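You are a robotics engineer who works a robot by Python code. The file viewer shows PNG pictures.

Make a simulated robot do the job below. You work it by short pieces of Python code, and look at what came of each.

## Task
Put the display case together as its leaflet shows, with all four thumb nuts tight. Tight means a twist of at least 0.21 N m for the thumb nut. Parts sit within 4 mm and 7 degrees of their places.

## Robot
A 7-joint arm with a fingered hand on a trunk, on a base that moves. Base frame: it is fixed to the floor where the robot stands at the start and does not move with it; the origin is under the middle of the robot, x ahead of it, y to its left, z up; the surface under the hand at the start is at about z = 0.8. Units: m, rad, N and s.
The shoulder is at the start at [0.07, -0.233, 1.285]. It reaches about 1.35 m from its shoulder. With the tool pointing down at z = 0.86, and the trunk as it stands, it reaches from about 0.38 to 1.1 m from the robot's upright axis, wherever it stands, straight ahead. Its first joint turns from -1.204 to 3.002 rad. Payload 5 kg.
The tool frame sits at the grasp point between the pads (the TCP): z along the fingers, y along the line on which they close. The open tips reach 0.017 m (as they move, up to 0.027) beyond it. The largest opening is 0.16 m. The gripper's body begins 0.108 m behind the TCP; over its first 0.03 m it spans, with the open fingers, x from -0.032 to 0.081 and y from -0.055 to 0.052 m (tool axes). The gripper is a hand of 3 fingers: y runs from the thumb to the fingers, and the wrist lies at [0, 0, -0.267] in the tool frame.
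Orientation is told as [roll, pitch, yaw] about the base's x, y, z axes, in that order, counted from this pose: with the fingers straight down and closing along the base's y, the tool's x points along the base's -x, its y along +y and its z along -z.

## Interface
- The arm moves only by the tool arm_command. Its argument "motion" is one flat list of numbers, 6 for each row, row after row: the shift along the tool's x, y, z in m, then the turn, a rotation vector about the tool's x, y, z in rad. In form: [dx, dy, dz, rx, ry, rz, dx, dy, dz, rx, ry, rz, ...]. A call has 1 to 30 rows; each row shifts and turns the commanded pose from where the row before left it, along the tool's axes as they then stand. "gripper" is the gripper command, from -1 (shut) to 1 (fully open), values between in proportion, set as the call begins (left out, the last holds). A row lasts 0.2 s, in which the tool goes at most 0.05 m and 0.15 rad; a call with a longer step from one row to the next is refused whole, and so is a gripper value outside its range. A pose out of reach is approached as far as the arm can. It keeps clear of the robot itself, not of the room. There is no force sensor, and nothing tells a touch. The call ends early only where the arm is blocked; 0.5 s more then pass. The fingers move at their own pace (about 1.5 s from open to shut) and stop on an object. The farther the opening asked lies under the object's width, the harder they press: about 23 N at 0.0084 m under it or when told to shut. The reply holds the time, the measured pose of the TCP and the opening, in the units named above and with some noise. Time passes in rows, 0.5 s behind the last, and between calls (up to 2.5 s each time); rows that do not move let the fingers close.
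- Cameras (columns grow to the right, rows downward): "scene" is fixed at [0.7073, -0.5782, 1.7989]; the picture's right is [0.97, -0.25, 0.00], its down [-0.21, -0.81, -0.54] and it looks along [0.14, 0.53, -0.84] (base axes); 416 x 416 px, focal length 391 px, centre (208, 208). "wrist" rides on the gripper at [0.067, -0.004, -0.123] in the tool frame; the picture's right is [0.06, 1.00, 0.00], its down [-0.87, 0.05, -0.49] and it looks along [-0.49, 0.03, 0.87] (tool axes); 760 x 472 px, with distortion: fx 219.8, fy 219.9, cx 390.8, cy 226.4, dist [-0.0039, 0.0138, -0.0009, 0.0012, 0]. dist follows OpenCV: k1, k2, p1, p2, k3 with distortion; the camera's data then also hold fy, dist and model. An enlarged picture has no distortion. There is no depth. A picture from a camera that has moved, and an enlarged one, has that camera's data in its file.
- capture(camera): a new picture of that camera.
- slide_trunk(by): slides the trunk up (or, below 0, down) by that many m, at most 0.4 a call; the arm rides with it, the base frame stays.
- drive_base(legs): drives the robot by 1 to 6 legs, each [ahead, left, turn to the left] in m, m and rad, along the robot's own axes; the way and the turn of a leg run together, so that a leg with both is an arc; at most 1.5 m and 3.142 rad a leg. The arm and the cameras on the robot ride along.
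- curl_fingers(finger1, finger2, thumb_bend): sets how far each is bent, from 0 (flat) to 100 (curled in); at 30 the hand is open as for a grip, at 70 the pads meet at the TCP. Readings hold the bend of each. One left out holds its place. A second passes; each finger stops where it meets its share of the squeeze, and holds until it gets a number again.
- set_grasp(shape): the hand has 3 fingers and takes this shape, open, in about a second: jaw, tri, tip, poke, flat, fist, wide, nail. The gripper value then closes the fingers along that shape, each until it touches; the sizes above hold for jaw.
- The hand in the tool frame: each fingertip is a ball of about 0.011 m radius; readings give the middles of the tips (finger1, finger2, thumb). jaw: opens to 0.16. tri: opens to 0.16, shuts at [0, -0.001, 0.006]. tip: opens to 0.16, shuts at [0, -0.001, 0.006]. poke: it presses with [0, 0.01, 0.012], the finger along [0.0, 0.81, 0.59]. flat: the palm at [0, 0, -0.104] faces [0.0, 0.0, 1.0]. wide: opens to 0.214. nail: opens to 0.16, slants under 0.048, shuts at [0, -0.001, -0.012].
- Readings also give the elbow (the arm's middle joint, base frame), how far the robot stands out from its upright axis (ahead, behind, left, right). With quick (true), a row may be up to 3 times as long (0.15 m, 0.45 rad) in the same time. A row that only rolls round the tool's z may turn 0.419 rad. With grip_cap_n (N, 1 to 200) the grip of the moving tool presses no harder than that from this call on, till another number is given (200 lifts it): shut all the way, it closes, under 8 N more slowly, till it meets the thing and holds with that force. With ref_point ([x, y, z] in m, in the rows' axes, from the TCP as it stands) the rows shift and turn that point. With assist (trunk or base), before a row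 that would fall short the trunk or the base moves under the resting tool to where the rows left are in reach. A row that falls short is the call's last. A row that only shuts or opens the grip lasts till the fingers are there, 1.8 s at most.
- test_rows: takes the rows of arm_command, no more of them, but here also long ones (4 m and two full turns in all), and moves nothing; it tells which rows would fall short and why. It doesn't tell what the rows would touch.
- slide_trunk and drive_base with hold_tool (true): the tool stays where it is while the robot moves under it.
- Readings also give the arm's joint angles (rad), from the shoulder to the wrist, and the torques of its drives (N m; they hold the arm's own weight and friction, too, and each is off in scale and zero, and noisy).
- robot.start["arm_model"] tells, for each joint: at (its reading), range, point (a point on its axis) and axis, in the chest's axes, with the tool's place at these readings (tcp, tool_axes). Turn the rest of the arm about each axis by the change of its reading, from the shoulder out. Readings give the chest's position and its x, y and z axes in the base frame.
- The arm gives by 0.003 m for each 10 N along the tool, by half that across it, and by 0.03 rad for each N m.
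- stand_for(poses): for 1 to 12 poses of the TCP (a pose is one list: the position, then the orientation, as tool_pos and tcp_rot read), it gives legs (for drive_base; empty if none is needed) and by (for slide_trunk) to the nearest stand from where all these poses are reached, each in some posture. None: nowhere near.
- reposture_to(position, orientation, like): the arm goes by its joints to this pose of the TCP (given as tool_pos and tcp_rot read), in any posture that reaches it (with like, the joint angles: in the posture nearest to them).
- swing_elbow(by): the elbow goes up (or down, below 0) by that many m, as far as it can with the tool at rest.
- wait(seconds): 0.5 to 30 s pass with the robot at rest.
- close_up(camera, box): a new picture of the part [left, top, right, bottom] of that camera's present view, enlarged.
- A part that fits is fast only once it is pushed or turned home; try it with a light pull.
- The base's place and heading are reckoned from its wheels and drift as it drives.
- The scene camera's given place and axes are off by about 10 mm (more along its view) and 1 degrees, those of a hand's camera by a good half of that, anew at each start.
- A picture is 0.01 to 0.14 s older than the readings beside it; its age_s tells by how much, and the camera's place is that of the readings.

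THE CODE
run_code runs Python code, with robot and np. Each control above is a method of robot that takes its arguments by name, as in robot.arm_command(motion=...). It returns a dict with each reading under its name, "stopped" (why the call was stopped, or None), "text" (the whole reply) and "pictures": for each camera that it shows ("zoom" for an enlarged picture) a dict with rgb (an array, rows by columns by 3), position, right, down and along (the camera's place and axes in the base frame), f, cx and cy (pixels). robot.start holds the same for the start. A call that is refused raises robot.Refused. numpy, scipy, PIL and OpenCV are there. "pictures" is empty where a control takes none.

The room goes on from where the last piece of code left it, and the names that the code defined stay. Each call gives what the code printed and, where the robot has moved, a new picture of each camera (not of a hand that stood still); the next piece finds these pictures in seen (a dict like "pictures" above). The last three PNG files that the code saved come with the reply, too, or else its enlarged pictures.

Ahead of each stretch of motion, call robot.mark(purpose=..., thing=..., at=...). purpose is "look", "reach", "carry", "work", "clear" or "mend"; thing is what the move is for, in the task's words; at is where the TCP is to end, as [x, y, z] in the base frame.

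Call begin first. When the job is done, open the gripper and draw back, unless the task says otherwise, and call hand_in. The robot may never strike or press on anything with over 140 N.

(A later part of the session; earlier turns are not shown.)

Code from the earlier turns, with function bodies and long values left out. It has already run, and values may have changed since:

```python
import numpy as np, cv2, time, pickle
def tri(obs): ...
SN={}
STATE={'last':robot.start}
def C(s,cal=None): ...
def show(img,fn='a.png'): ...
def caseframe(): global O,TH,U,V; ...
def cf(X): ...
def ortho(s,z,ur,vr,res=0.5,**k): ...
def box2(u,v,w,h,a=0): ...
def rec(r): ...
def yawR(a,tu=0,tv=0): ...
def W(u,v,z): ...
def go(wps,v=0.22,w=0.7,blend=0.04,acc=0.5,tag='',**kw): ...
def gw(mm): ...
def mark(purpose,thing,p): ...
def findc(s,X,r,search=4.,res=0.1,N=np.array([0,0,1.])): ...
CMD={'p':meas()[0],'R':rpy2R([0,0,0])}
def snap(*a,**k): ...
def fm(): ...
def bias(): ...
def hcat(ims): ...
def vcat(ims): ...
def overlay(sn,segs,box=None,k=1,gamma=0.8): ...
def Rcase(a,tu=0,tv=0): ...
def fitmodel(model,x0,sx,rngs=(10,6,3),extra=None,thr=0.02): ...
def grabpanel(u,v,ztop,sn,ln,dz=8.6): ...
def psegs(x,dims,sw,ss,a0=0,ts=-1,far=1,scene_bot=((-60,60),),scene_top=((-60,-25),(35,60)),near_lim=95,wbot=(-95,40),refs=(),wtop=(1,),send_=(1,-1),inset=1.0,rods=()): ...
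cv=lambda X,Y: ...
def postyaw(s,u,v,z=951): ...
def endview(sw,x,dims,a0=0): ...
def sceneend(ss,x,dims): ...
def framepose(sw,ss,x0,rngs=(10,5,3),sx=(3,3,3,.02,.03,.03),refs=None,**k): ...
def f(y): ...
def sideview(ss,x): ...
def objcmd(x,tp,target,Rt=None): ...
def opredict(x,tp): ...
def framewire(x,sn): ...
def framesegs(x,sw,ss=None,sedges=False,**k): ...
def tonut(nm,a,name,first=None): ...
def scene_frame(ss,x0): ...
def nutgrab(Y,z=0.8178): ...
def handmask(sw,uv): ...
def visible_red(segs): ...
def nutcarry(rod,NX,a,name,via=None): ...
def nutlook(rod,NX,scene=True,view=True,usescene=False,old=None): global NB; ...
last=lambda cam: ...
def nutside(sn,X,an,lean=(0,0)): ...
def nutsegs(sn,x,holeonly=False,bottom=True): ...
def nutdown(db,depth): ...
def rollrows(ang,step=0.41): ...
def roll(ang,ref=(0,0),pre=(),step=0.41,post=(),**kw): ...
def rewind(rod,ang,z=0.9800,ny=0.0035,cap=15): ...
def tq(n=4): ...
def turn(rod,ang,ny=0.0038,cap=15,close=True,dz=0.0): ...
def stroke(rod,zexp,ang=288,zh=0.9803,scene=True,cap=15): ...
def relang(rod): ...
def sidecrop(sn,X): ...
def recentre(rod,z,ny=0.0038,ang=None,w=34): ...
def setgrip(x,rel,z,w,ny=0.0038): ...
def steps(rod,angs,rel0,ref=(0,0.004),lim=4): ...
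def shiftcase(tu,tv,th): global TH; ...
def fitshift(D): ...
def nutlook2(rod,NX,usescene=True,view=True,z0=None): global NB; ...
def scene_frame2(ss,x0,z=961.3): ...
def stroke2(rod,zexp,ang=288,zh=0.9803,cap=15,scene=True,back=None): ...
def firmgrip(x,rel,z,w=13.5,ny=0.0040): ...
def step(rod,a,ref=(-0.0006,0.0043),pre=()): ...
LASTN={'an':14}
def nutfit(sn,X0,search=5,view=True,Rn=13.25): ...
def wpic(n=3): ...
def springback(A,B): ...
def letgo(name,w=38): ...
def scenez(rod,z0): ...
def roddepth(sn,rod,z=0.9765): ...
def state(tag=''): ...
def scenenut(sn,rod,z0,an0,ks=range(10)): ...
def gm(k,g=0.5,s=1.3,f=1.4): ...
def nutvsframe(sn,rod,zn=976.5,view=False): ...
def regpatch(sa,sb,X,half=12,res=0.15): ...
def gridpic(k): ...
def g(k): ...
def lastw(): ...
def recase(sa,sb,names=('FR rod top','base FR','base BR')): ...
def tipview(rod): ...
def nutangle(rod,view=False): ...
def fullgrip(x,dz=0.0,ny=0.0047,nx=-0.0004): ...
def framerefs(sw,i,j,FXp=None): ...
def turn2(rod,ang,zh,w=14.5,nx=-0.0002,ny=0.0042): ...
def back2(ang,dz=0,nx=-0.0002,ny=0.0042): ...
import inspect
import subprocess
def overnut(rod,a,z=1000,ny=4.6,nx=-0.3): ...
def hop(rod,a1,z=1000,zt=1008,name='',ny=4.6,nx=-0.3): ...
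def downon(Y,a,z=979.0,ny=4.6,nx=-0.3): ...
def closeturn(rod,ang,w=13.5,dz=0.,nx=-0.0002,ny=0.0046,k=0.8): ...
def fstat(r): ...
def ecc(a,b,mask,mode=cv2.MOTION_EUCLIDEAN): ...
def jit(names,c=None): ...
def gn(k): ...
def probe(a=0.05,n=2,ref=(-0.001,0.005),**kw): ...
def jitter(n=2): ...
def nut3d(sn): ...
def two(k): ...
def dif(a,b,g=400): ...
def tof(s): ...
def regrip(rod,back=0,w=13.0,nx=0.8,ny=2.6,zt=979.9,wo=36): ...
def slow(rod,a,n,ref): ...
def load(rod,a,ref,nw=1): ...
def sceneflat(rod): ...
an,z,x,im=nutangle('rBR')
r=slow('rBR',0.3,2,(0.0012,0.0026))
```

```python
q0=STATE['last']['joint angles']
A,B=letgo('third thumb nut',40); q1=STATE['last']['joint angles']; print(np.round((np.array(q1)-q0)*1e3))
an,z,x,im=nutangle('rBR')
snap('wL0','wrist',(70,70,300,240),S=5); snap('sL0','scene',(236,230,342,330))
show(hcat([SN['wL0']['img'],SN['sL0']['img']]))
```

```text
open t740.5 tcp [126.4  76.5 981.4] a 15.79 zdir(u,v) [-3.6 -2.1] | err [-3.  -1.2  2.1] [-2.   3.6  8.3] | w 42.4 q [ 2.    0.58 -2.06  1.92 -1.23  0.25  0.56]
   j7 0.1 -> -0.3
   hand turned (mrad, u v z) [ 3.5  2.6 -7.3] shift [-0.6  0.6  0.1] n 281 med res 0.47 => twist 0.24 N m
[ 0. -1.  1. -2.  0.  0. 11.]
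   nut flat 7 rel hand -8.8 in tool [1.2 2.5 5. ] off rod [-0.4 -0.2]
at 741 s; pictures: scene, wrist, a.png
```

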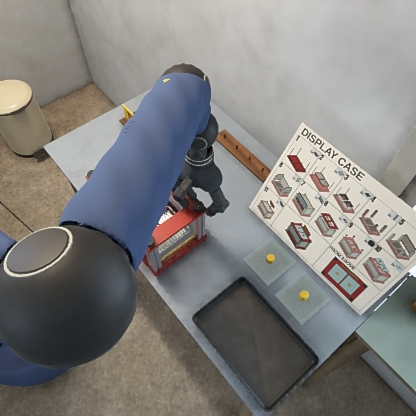

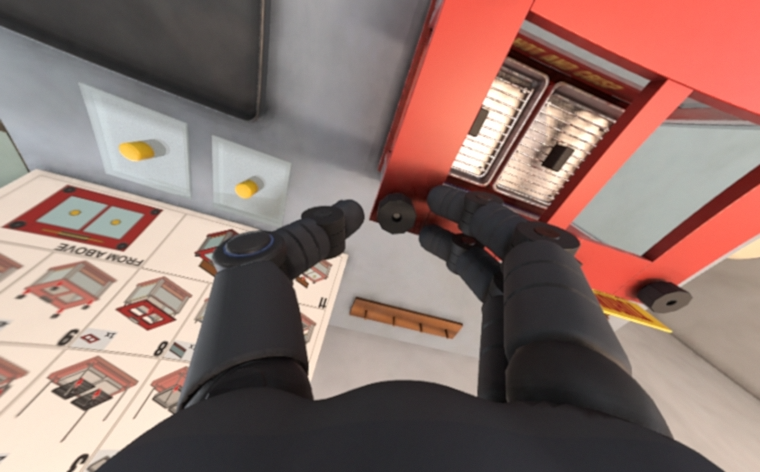

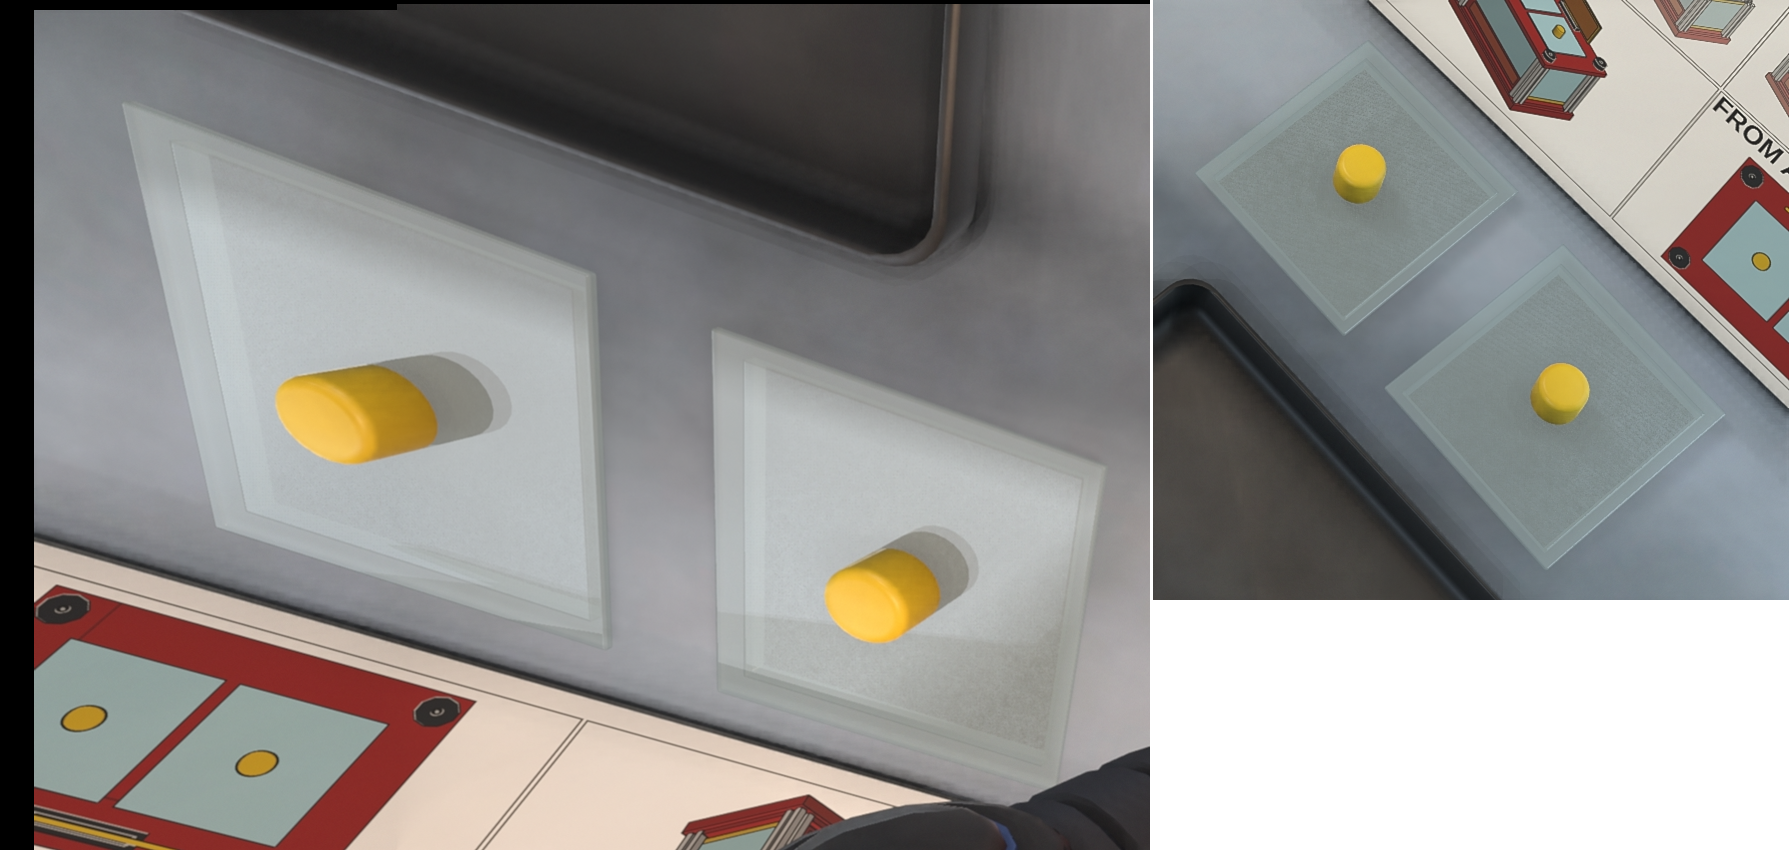

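```python
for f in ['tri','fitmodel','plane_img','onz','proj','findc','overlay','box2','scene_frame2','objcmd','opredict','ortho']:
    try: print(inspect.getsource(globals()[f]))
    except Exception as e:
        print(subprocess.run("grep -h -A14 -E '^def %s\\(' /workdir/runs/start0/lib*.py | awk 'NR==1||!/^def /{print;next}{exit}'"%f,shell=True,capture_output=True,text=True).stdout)
```

```text
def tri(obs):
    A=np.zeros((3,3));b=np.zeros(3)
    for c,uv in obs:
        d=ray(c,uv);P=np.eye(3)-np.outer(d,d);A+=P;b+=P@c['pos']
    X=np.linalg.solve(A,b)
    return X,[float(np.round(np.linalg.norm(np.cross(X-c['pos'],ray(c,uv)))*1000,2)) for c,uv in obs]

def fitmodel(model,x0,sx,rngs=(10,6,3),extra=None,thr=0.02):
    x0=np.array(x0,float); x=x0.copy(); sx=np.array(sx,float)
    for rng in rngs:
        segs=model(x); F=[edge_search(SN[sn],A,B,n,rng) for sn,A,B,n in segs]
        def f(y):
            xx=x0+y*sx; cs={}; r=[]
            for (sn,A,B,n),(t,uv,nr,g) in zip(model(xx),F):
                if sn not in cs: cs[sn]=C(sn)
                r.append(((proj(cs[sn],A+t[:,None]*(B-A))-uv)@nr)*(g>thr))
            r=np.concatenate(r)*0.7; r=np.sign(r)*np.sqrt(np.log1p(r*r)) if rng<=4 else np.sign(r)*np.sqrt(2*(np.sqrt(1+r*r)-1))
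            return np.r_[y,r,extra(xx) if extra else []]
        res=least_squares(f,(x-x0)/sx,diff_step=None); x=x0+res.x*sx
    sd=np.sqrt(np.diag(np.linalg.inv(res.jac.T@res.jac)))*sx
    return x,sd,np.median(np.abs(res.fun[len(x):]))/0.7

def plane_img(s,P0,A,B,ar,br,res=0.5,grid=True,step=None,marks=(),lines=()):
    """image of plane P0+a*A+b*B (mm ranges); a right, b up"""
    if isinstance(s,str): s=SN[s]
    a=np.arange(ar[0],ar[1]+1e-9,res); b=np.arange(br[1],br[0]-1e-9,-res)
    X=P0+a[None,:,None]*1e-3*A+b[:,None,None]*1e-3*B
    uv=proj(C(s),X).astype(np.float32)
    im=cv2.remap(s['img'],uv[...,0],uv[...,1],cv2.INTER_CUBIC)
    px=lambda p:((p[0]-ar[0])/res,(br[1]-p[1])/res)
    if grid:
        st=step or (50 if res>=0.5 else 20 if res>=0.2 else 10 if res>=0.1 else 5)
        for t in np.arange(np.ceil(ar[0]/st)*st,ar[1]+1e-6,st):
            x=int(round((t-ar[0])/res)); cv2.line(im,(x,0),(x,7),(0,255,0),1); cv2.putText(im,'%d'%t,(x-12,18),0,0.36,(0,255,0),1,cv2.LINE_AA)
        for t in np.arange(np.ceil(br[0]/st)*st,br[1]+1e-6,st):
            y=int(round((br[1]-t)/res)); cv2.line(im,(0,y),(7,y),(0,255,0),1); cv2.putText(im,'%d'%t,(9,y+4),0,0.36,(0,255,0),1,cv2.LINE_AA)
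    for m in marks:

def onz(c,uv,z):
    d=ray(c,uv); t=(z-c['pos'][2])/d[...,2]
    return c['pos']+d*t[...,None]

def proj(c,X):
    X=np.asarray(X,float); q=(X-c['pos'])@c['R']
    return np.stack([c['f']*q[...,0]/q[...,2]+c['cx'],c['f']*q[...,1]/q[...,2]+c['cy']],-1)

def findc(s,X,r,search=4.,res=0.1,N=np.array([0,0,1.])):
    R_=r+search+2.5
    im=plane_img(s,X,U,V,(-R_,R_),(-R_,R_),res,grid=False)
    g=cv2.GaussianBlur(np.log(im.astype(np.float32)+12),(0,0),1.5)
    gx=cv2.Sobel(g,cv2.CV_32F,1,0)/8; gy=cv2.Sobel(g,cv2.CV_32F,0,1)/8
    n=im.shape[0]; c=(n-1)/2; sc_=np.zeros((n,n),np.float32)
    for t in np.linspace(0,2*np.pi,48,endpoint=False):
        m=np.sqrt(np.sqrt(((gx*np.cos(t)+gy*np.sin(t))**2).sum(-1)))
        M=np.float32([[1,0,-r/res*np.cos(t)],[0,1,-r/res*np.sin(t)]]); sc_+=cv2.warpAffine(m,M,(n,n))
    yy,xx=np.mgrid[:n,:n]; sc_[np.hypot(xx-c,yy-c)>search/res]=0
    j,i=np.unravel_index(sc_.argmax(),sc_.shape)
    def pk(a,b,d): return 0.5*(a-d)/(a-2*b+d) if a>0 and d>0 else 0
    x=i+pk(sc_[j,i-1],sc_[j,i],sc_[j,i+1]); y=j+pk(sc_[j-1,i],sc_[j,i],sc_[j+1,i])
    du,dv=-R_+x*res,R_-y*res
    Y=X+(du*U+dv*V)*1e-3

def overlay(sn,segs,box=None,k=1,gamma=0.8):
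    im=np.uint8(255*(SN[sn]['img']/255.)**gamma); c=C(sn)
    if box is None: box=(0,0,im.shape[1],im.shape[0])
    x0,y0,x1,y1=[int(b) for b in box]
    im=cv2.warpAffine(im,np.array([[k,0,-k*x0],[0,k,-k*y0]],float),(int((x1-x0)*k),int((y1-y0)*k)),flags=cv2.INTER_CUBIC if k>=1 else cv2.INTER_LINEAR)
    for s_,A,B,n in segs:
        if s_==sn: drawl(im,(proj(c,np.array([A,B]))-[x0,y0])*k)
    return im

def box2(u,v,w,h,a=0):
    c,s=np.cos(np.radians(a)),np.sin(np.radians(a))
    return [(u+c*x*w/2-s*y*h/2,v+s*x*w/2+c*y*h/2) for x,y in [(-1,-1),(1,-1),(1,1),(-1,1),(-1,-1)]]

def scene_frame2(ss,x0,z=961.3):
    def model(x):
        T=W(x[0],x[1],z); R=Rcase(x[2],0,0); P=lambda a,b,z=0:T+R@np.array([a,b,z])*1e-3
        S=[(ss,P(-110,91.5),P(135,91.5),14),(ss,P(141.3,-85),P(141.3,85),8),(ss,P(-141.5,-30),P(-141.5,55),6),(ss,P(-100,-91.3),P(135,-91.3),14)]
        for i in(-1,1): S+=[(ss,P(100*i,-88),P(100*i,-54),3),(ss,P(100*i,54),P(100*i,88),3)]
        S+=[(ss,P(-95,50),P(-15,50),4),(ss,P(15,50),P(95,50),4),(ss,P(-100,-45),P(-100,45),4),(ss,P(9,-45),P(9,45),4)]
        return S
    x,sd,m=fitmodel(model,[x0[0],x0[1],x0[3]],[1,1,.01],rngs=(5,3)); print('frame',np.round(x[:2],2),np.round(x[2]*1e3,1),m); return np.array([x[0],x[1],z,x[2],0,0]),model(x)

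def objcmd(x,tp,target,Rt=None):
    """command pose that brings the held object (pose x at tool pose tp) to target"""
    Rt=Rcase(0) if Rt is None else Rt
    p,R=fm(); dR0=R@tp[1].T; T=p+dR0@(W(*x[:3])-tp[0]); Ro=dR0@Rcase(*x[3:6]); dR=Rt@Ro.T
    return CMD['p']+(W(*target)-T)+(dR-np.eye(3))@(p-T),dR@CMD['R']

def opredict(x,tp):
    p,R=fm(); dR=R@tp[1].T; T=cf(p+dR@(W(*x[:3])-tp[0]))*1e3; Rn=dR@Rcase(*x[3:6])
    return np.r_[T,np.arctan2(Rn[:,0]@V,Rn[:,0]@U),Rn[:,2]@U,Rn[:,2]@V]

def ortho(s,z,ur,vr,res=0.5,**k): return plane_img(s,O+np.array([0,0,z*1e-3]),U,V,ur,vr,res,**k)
at 741 s; pictures: none, as the robot has not moved
```

```python
cs,cw=C('sL0'),C('wL0'); off=1153
P={'L1 FL':((1196-off,173),(1105,466)),'L1 BL':((1367-off,41),(1057,786)),'L1 BR':((1517-off,193),(718,690)),'L1 FR':((1345-off,333),(712,328)),'L1 knob':((1361-off,164),(869,603)),
   'L2 FL':((1385-off,387),(594,274)),'L2 BL':((1563-off,245),(606,648)),'L2 BR':((1725-off,414),(216,526)),'L2 FR':((1548-off,568),(122,102)),'L2 knob':((1563-off,385),(325,418))}
for k,(a,b) in P.items():
    X,e=tri([(cs,np.array(a,float)),(cw,np.array(b,float))]); print(k,np.round(cf(X)*1e3,1),e)
show(vcat([ortho('sL0',808,(240,510),(110,250),0.2),ortho('wL0',808,(240,510),(110,250),0.2)]))
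```

```text
L1 FL [256.3 124.6 806.4] [0.13, 0.13]
L1 BL [258.7 233.5 805.8] [0.32, 0.32]
L1 BR [358.4 230.5 807.9] [0.45, 0.45]
L1 FR [355.5 121.9 808.1] [0.35, 0.35]
L1 knob [306.4 177.2 825.5] [0.63, 0.63]
L2 FL [384.  118.5 806.5] [0.25, 0.25]
L2 BL [389.3 227.4 807.7] [0.02, 0.02]
L2 BR [488.1 222.6 808.5] [0.01, 0.01]
L2 FR [483.7 114.3 808.2] [0.27, 0.27]
L2 knob [435.6 170.  826.6] [0.55, 0.55]
at 741 s; pictures: a.png
```

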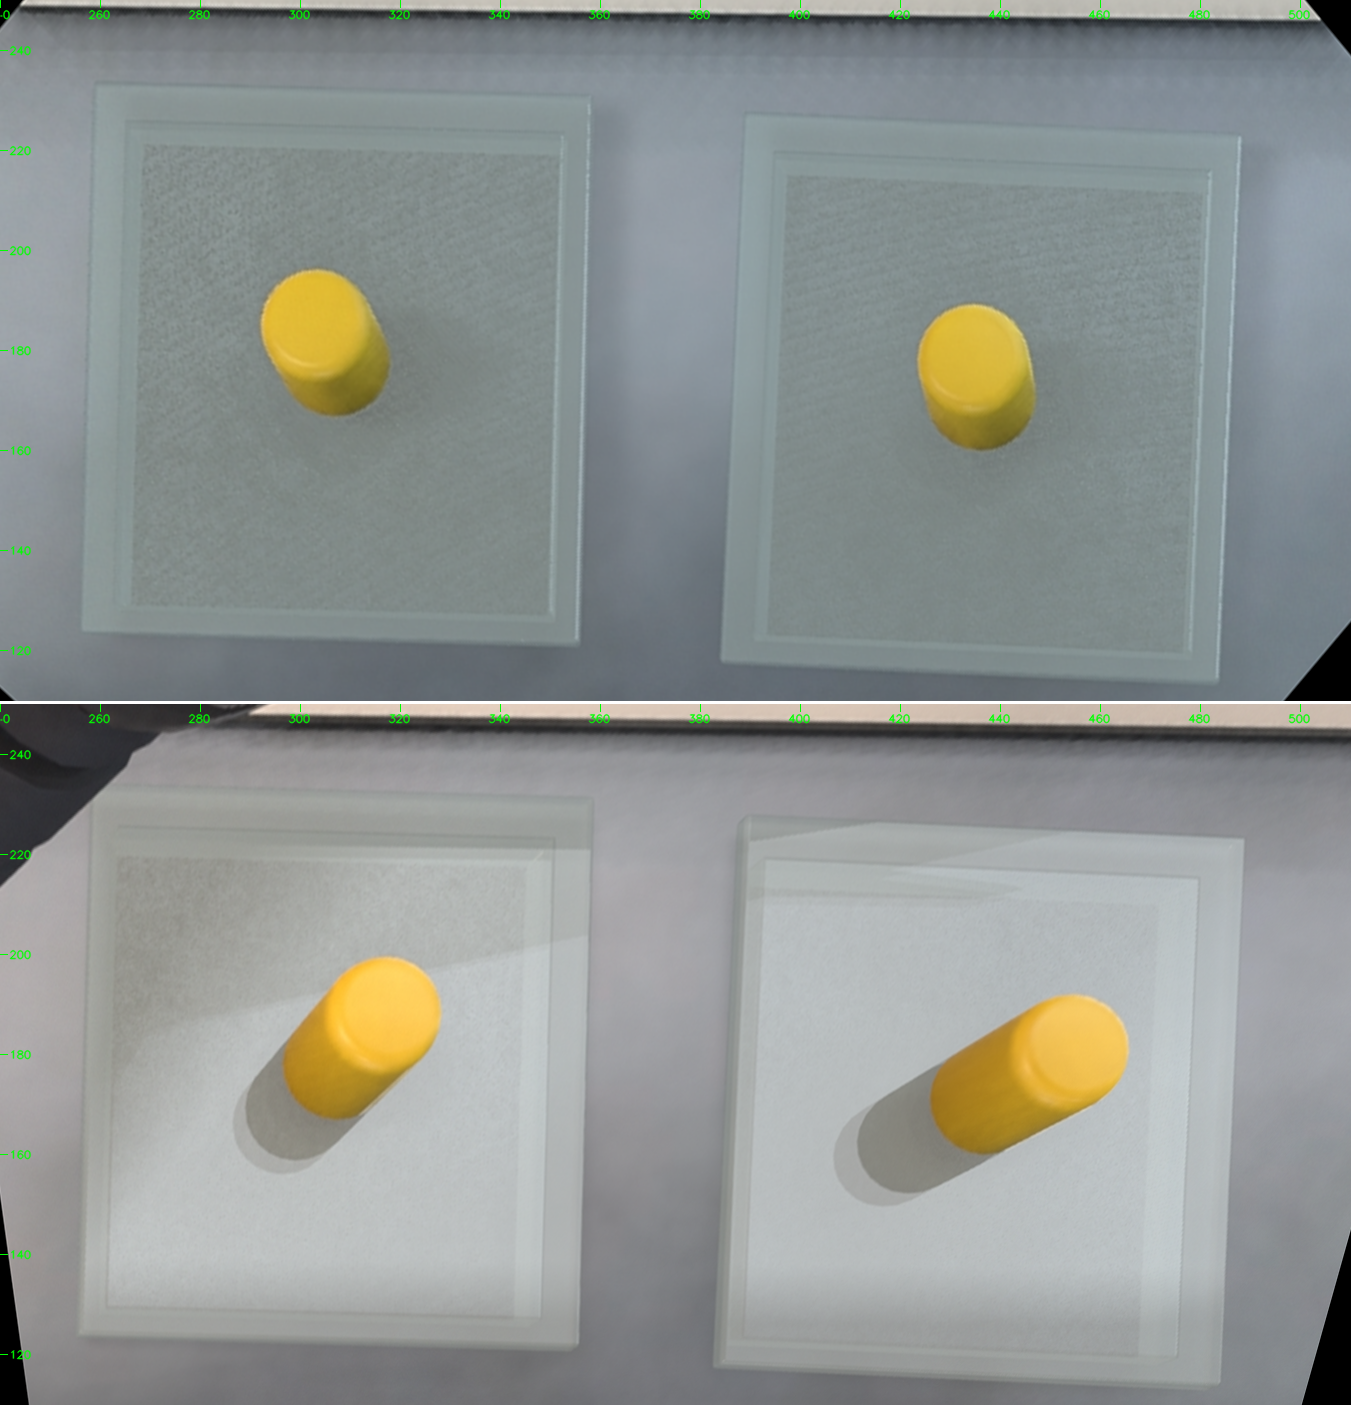

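```python
LID={1:np.array([307.1,177.6,np.radians(-1.55)]),2:np.array([436.3,170.7,np.radians(-2.55)])}
BIAS=np.array([-2.8,-1.5,1.8])
def cmdp(u,v,z,R,off=(0,0,0)):
    return W(u-BIAS[0],v-BIAS[1],z-BIAS[2])-R@np.array(off)*1e-3
u,v,y=LID[1]; R1=yawR(np.degrees(y)); g1=cmdp(u,v,826.8,R1,(0.3,3.3,0))
p0=CMD['p'].copy()
mark('reach','first lid',g1)
wps=[(np.r_[p0[:2],1.008],CMD['R'],0.12),(W(225,130,1000),yawR(7)),(g1+[0,0,0.05],R1),(g1+[0,0,0.018],R1,0.15),(g1,R1,0.06)]
r=go(wps,v=0.24,w=0.7,blend=[0.008,0.06,0.03,0.004],gripper=gw(36))
snap('wL1','wrist',(250,80,540,330),S=4); snap('sL1','scene',(236,215,342,315))
show(hcat([SN['wL1']['img'],SN['sL1']['img']]))
```

```text
t743.2 tcp [308.6 180.3 828.2] a -1.22 zdir(u,v) [ 1.9 -4. ] | err [-4.6  1.   3.2] [-4.  -1.9  5.7] | w 36.1 q [ 1.77  0.54 -2.17  1.39 -1.11  0.25  0.43]
at 743 s; pictures: scene, wrist, a.png
```

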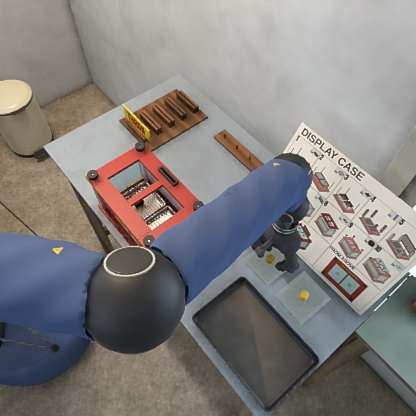

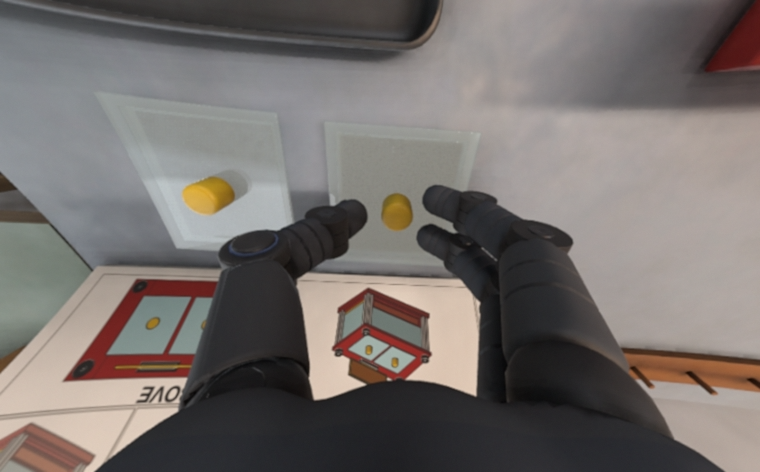

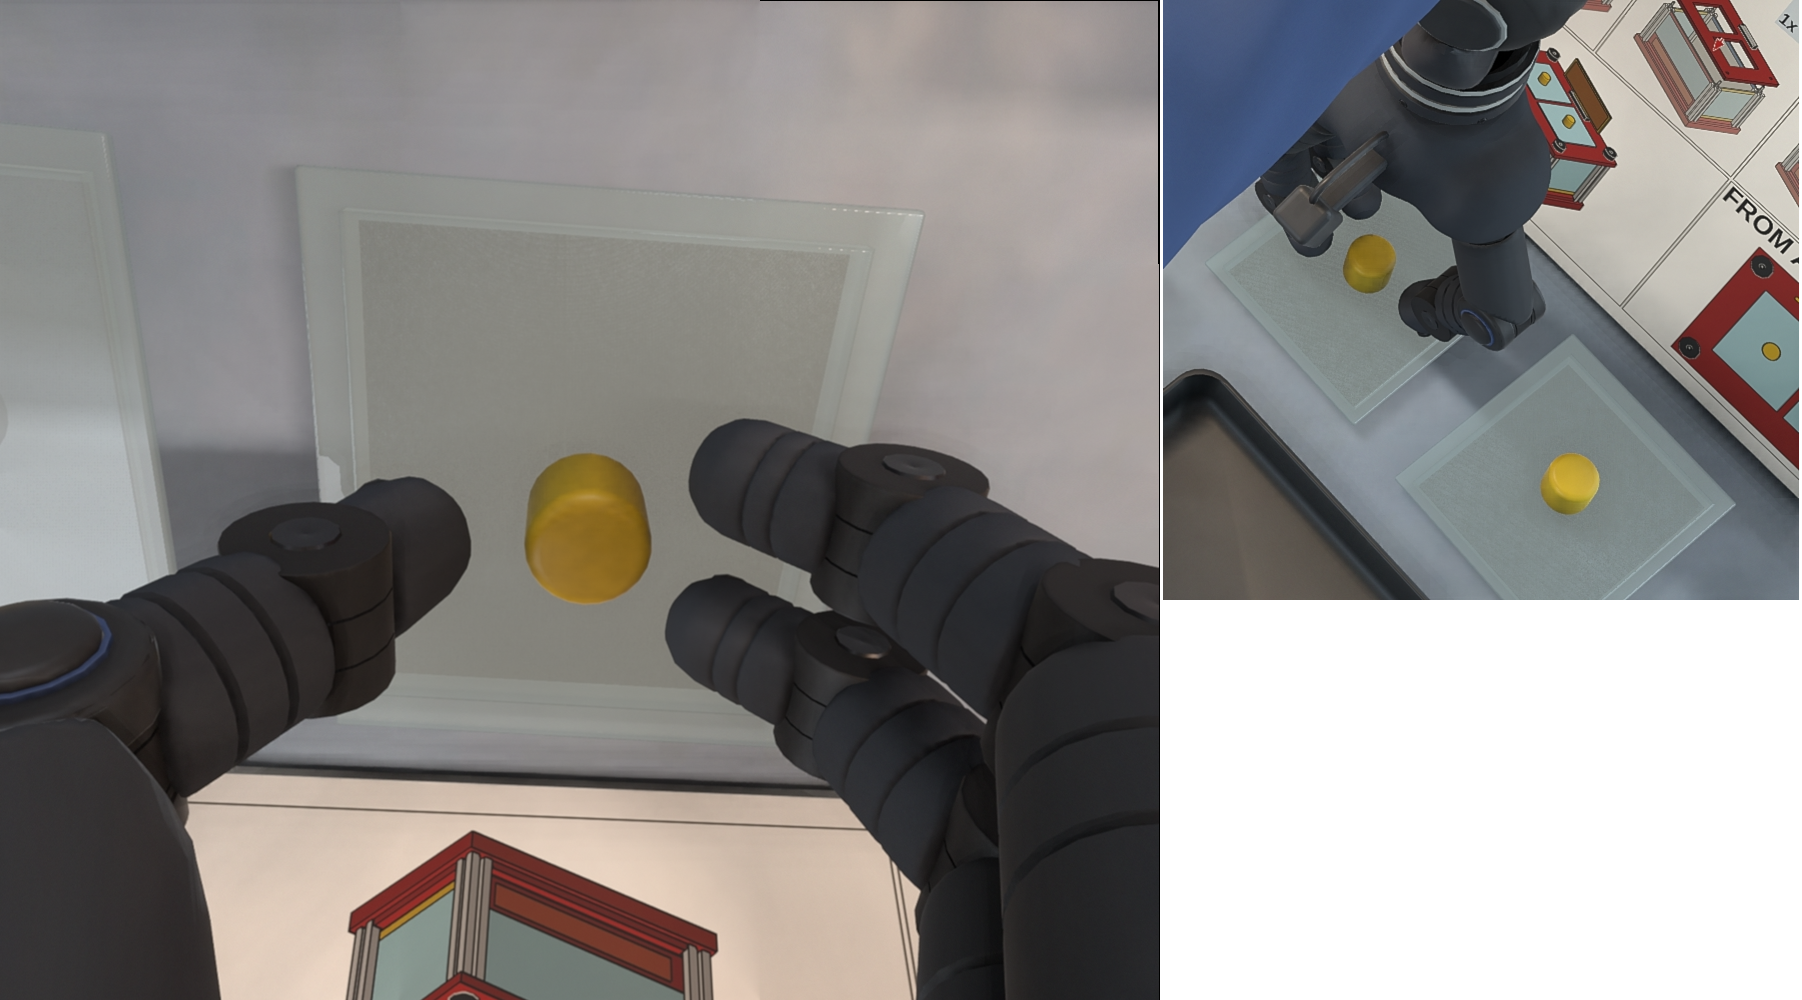

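```python
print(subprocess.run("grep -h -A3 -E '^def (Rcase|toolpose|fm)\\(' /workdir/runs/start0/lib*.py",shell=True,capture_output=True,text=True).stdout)
LD=dict(a=49.6,b=54.2,c=43.5,d=48.0,t=3.0,kh=18.0)
def lidsegs(sn,x,D=None):
    D=D or LD; T=W(*x[:3]); R=Rcase(*x[3:6]); P=lambda a,b,z=0:T+R@np.array([a,b,z])*1e-3
    a,b,c,d,t=[D[k] for k in 'abcdt']
    return [(sn,P(-a+3,-b),P(a-3,-b),10),(sn,P(a,-b+3),P(a,-14),5),(sn,P(-a,-b+3),P(-a,-24),4),
            (sn,P(-c+3,-d,-t),P(c-3,-d,-t),8),(sn,P(c,-d+3,-t),P(c,-14,-t),4),(sn,P(-c,-d+3,-t),P(-c,-24,-t),3)]
def lidfit(sn,x0,sx=(2,2,0.5,0.03,0.003,0.003),rngs=(8,4,3)):
    x,sd,m=fitmodel(lambda x:lidsegs(sn,x),x0,sx,rngs=rngs,thr=0.004); print('lid',np.round(x[:3],1),'yaw %.2f'%np.degrees(x[3]),np.round(x[4:]*1e3,1),'med %.2f'%m); return x
def knob(sn,X):
    Y,im,q,d=findc(sn,X,10.3,4); return Y,im
x=lidfit('wL1',[307.1,177.6,808,LID[1][2],0,0]); p,R=fm()
print('knob in tool',np.round(R.T@(W(x[0],x[1],826)-p)*1e3,1))
Y,im=knob('wL1',W(x[0],x[1],825.5)); print(cf(Y)*1e3,np.round(R.T@(Y-p)*1e3,1))
show(hcat([overlay('wL1',lidsegs('wL1',x),(250,130,980,760),1.3),im]))
```

```text
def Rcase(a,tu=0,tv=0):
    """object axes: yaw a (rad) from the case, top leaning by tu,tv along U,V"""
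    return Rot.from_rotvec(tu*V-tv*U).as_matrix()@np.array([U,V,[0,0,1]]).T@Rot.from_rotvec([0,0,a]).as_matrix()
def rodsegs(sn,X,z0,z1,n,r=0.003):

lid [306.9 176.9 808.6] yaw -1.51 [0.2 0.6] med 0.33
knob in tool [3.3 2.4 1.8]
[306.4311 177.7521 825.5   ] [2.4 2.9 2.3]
at 743 s; pictures: a.png
```

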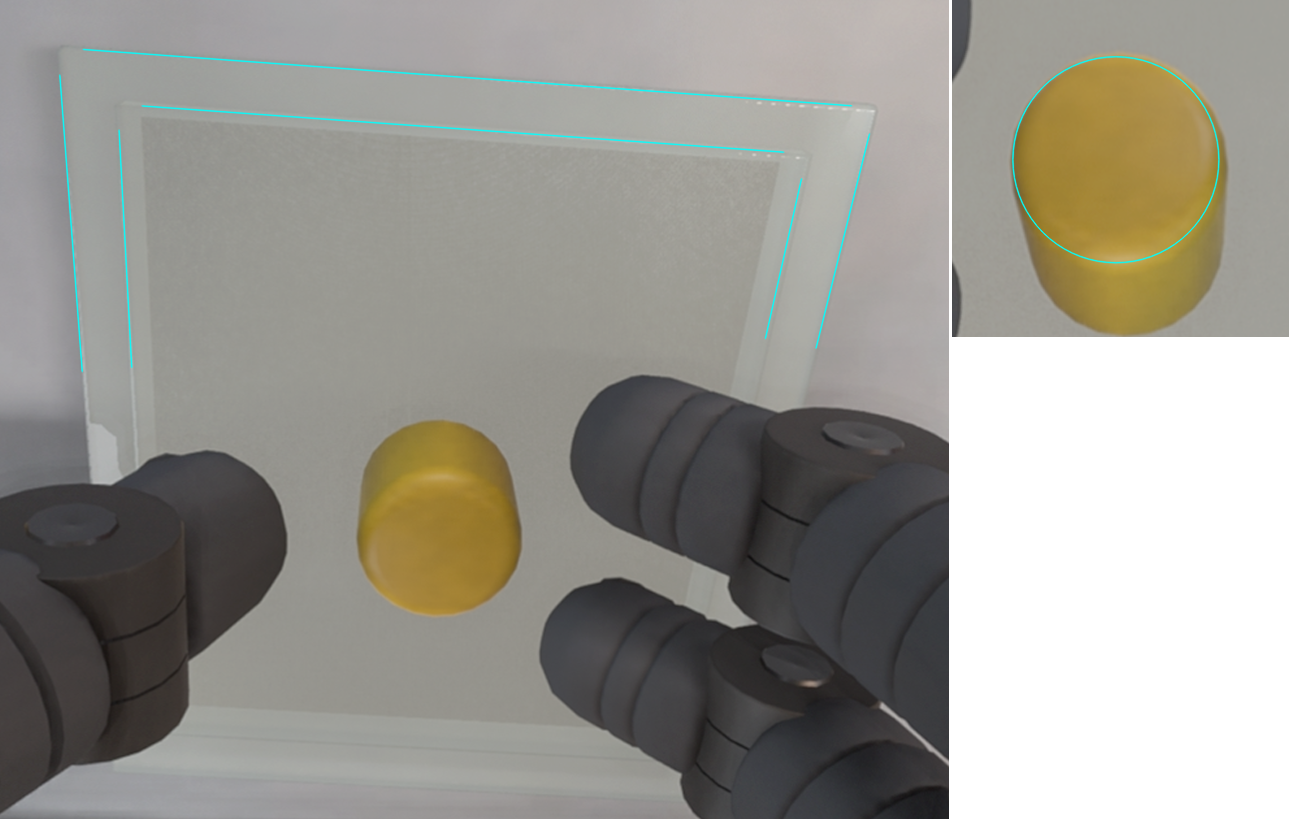

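```python
r=roll(0,(0,0),pre=[(0.0027,-0.0005,0.0013,0,0,0)]+[(0,)*6]*4,gripper=gw(8.5),grip_cap_n=9); fstat(r)
snap('wL2','wrist',(250,80,540,330),S=4); x=lidfit('wL2',x); p,R=fm(); print('knob in tool',np.round(R.T@(W(x[0],x[1],826)-p)*1e3,1))
show(overlay('wL2',lidsegs('wL2',x),(250,130,980,760),1.3))
```

```text
roll t744.5 tcp [309.2 177.5 827.1] a -1.22 zdir(u,v) [ 4.  -2.1] | err [-4.4  0.9  3.4] [-2.1 -4.   5.7] | w 14.3 q [ 1.77  0.54 -2.17  1.4  -1.11  0.24  0.43]
   tq [55.98, -3.99, 23.15, -9.61, -0.27, 0.43, -0.33] [[14.2, 15.9, 4.8], [-15.1, 16.0, 6.0], [0.0, -17.5, 4.3]]
t744.5 w 14.3 [68.0, 68.0, 67.0] [[14.2, 15.9, 4.8], [-15.1, 16.0, 6.0], [0.0, -17.5, 4.3]] j7 0.428 -0.33 z 827.1
lid [305.9 176.2 808.7] yaw -1.60 [0.2 0.5] med 0.50
knob in tool [0.6 4.  0.9]
at 745 s; pictures: scene, wrist, a.png
```

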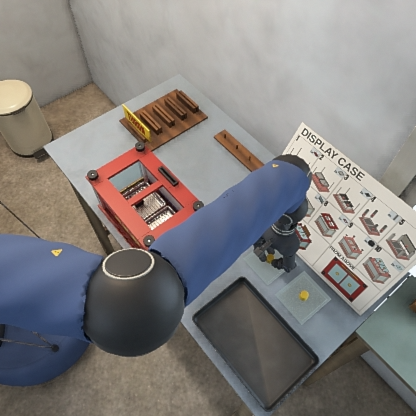

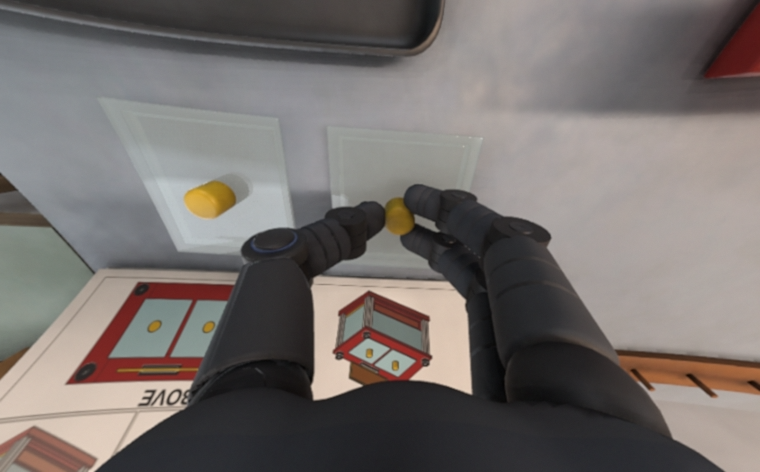

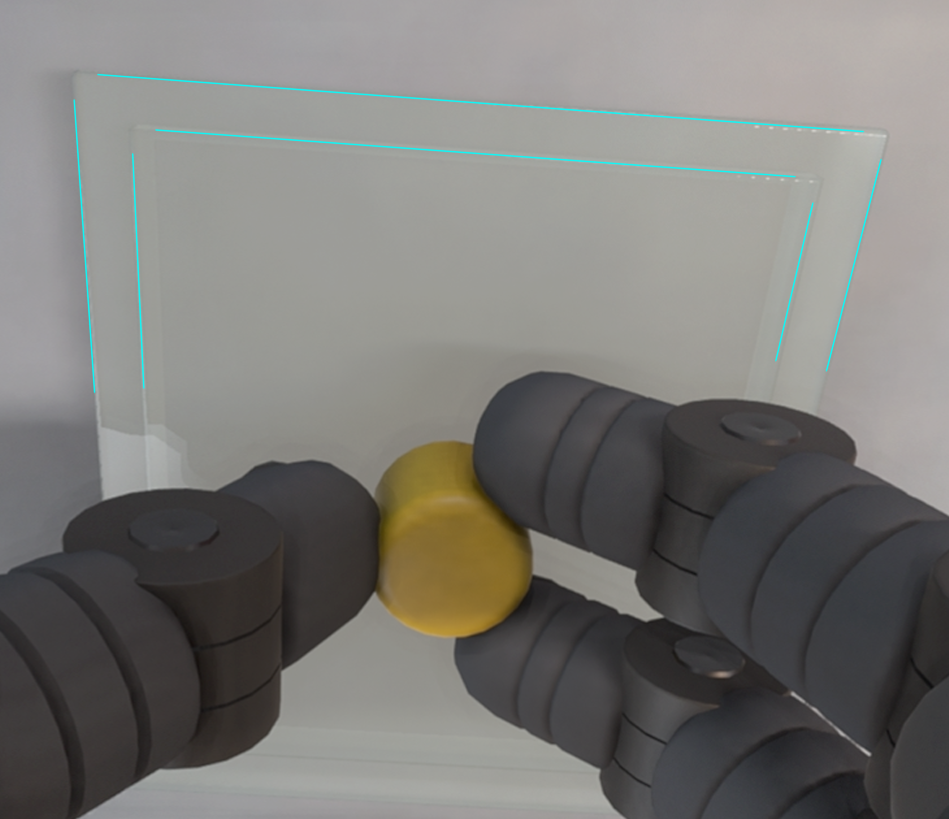

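```python
def lidstate(sn,xp,tp,sx=(2,2,2,0.03,0.02,0.02)):
    snap(sn,'wrist',(250,80,540,330),S=4); x0=opredict(xp,tp); x=lidfit(sn,x0,sx); p,R=fm()
    print('  predicted',np.round(x0[:3],1),'yaw %.2f'%np.degrees(x0[3]),np.round(x0[4:]*1e3,1),'| centre in tool',np.round(R.T@(W(*x[:3])-p)*1e3,1)); return x,(p,R)
xl=x.copy(); tp=fm()
tgt=cmdp(-54.5,0,1000,yawR(0))
mark('carry','first lid',W(-51,0,983))
r=go([(CMD['p']+[0,0,0.022],None)],v=0.08,acc=0.25); fstat(r)
xl,tp=lidstate('wL3',xl,tp); show(overlay('wL3',lidsegs('wL3',xl),(250,130,980,760),1.3))
```

```text
t745.5 tcp [308.9 176.9 848.5] a -1.22 zdir(u,v) [ 2. -2.] | err [-4.7  0.3  2.8] [-2.  -2.   5.7] | w 12.6 q [ 1.79  0.55 -2.16  1.41 -1.14  0.25  0.43]
t745.5 w 12.6 [68.0, 68.0, 67.0] [[14.2, 15.9, 4.8], [-15.1, 16.0, 6.0], [-0.1, -16.4, 4.7]] j7 0.428 -0.29 z 848.5
lid [305.3 176.4 829. ] yaw -2.36 [ 2.  15.6] med 0.86
  predicted [305.7 176.5 830.1] yaw -1.61 [2.3 0.9] | centre in tool [ 0.8  4.5 19.4]
at 746 s; pictures: scene, wrist, a.png
```

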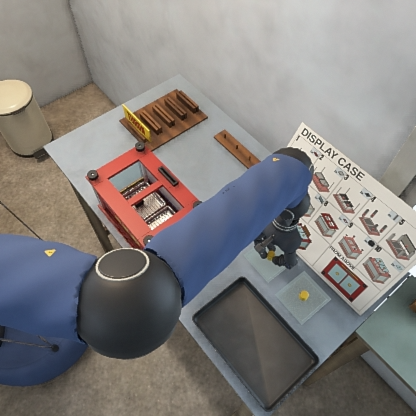

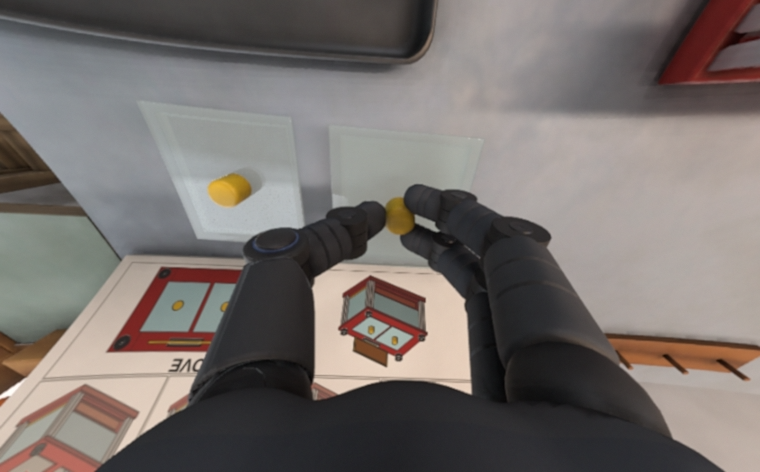

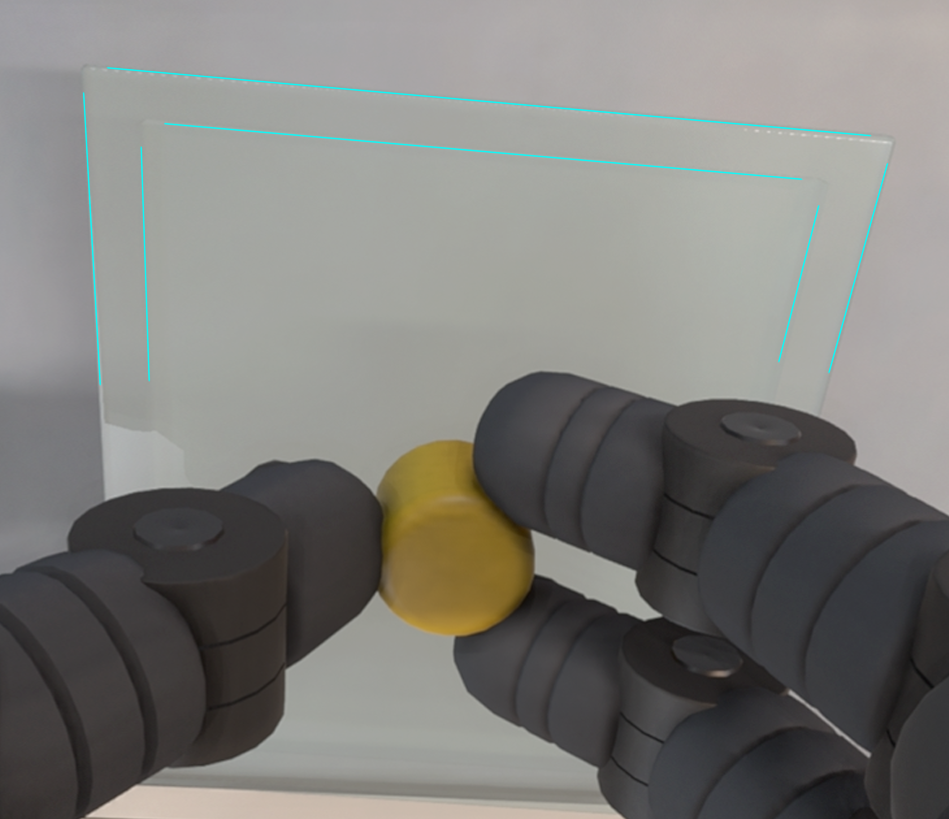

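```python
xl0=xl.copy(); xl0[4:]=[0.002,0.004]
pt,Rt=objcmd(xl0,tp,(-54.5,0,961.3+3+11.5)); 
eb=fm()[0]-CMD['p']; pt=pt+eb-(BIAS[0]*U+BIAS[1]*V+[0,0,BIAS[2]])*1e-3
p0=CMD['p'].copy(); c=cf(pt)*1e3; print(c)
wps=[(W(300,168,960),CMD['R']),(W(235,135,1020),Rt),(W(c[0]+12,c[1]+6,1018),Rt),(pt,Rt,0.08)]
r=go(wps,v=0.2,acc=0.35,blend=[0.05,0.04,0.015]); fstat(r)
xl,tp=lidstate('wL4',xl,tp); snap('sL4','scene',(80,140,218,278))
show(hcat([overlay('wL4',lidsegs('wL4',xl),(200,60,1040,860),1.1),SN['sL4']['img']]))
```

```text
[-47.2556   2.3487 993.4096]
 t749.4 tcp [-49.8   0.6 996.1] a 1.24 zdir(u,v) [ 1. -1.] | err [-2.6 -1.7  2.7] [-5.1  0.8  7.4] | w 12.6 q [ 2.03  0.43 -1.95  2.21 -1.19  0.23  1.27]
t749.4 w 12.6 [68.0, 68.0, 67.0] [[14.2, 15.9, 4.8], [-15.1, 16.0, 6.0], [-0.1, -16.4, 4.7]] j7 1.267 -0.39 z 996.1
lid [-53.7  -0.2 977.1] yaw -1.36 [9.5 9.4] med 0.86
  predicted [-54.4  -0.3 976.3] yaw 0.08 [ 1.8 15.3] | centre in tool [ 0.7  3.9 18.6]
at 749 s; pictures: scene, wrist, a.png
```

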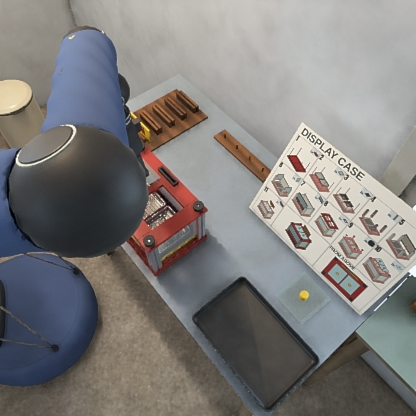

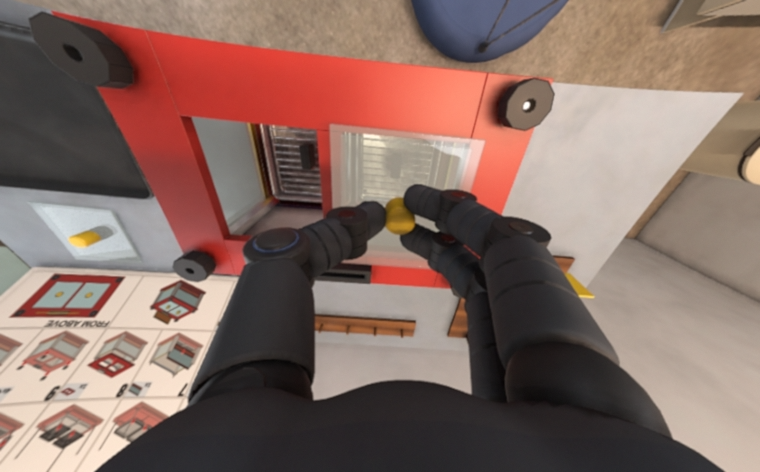

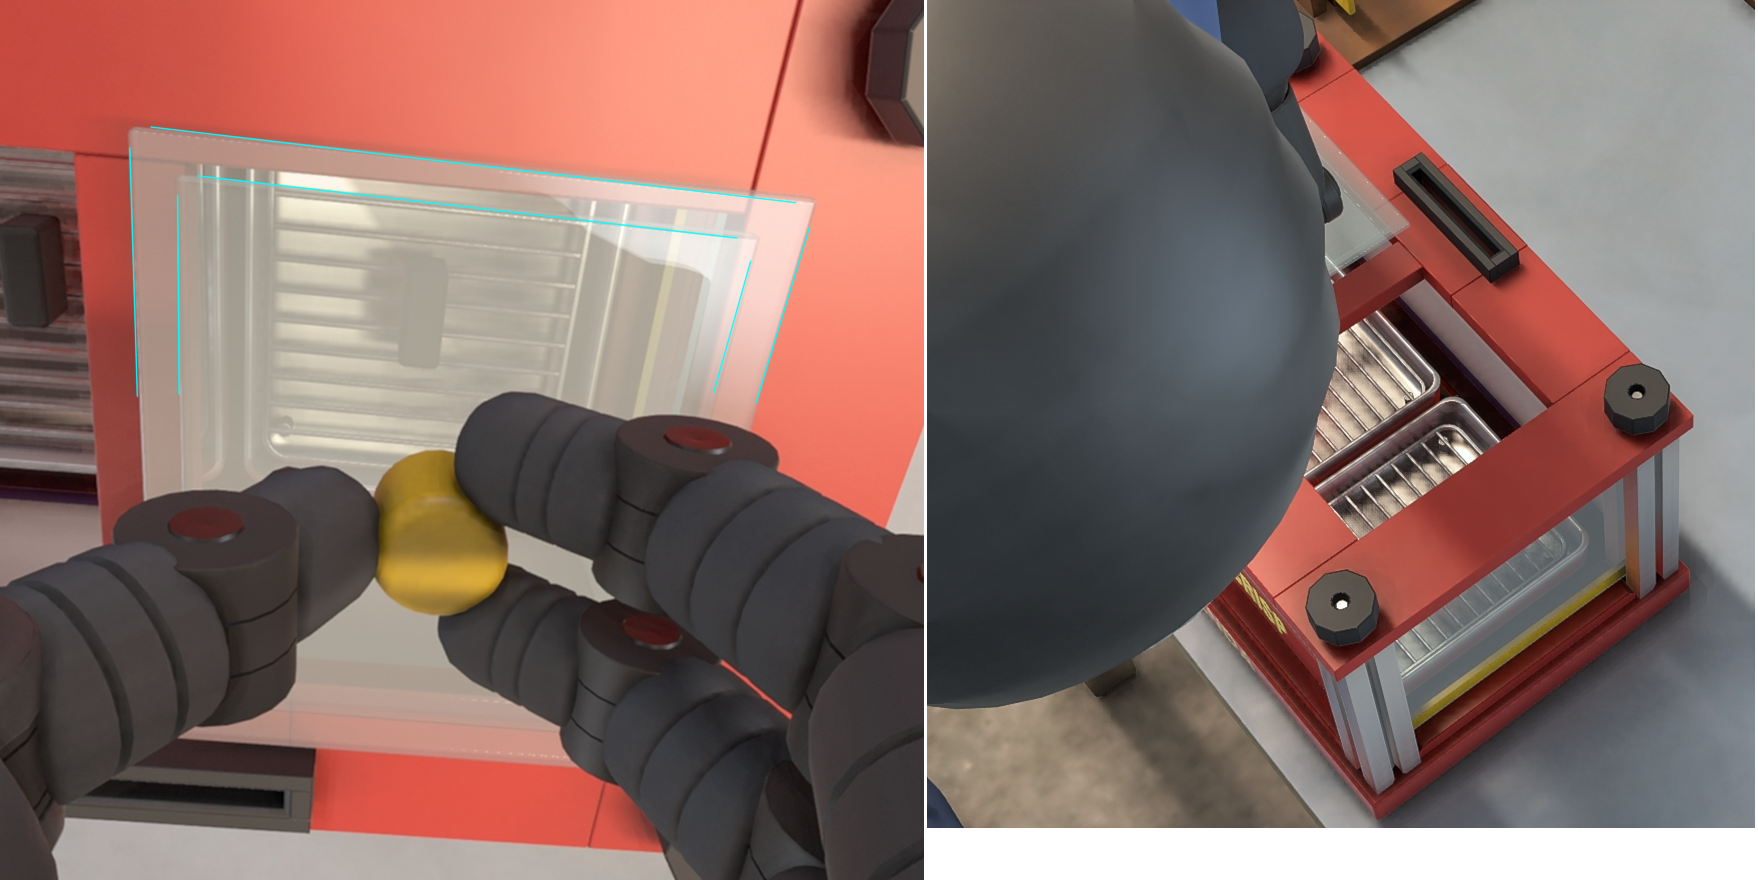

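```python
snap('wL5','wrist',(160,40,560,320),S=3)
def framesegs(sn,x,z=961.3):
    T=W(x[0],x[1],z+x[3]); R=Rcase(x[2]); P=lambda a,b,z=0:T+R@np.array([a,b,z])*1e-3
    return [(sn,P(-95,-91.3),P(95,-91.3),12),(sn,P(-100,-88),P(-100,-60),3),(sn,P(100,-88),P(100,-54),3),(sn,P(12,-50),P(95,-50),6),(sn,P(9,-45),P(9,15),5),(sn,P(100,-45),P(100,40),5),(sn,P(-141.4,-55),P(-141.4,-5),4),(sn,P(-95,91.4),P(-40,91.4),4)]
xf,sd,m=fitmodel(lambda x:framesegs('wL5',x),[0,0.3,-0.002,0],[1.5,1.5,0.01,1],rngs=(6,4,3)); print('frame',np.round(xf,4),m)
xl=lidfit('wL4',xl,(2,2,1,0.03,0.01,0.01),rngs=(5,3,2))
a=ortho('wL4',xl[2],(-125,15),(-75,70),0.16,lines=[box2(xl[0],xl[1],99.2,108.4,np.degrees(xl[3]))])
show(hcat([a,overlay('wL5',framesegs('wL5',xf),None,0.9)]))
```

```text
frame [-1.1558  0.552  -0.0032 -0.6797] 0.3545745392219684
lid [-53.7  -0.2 977.1] yaw -1.36 [11.2  8.6] med 0.76
at 749 s; pictures: a.png
```

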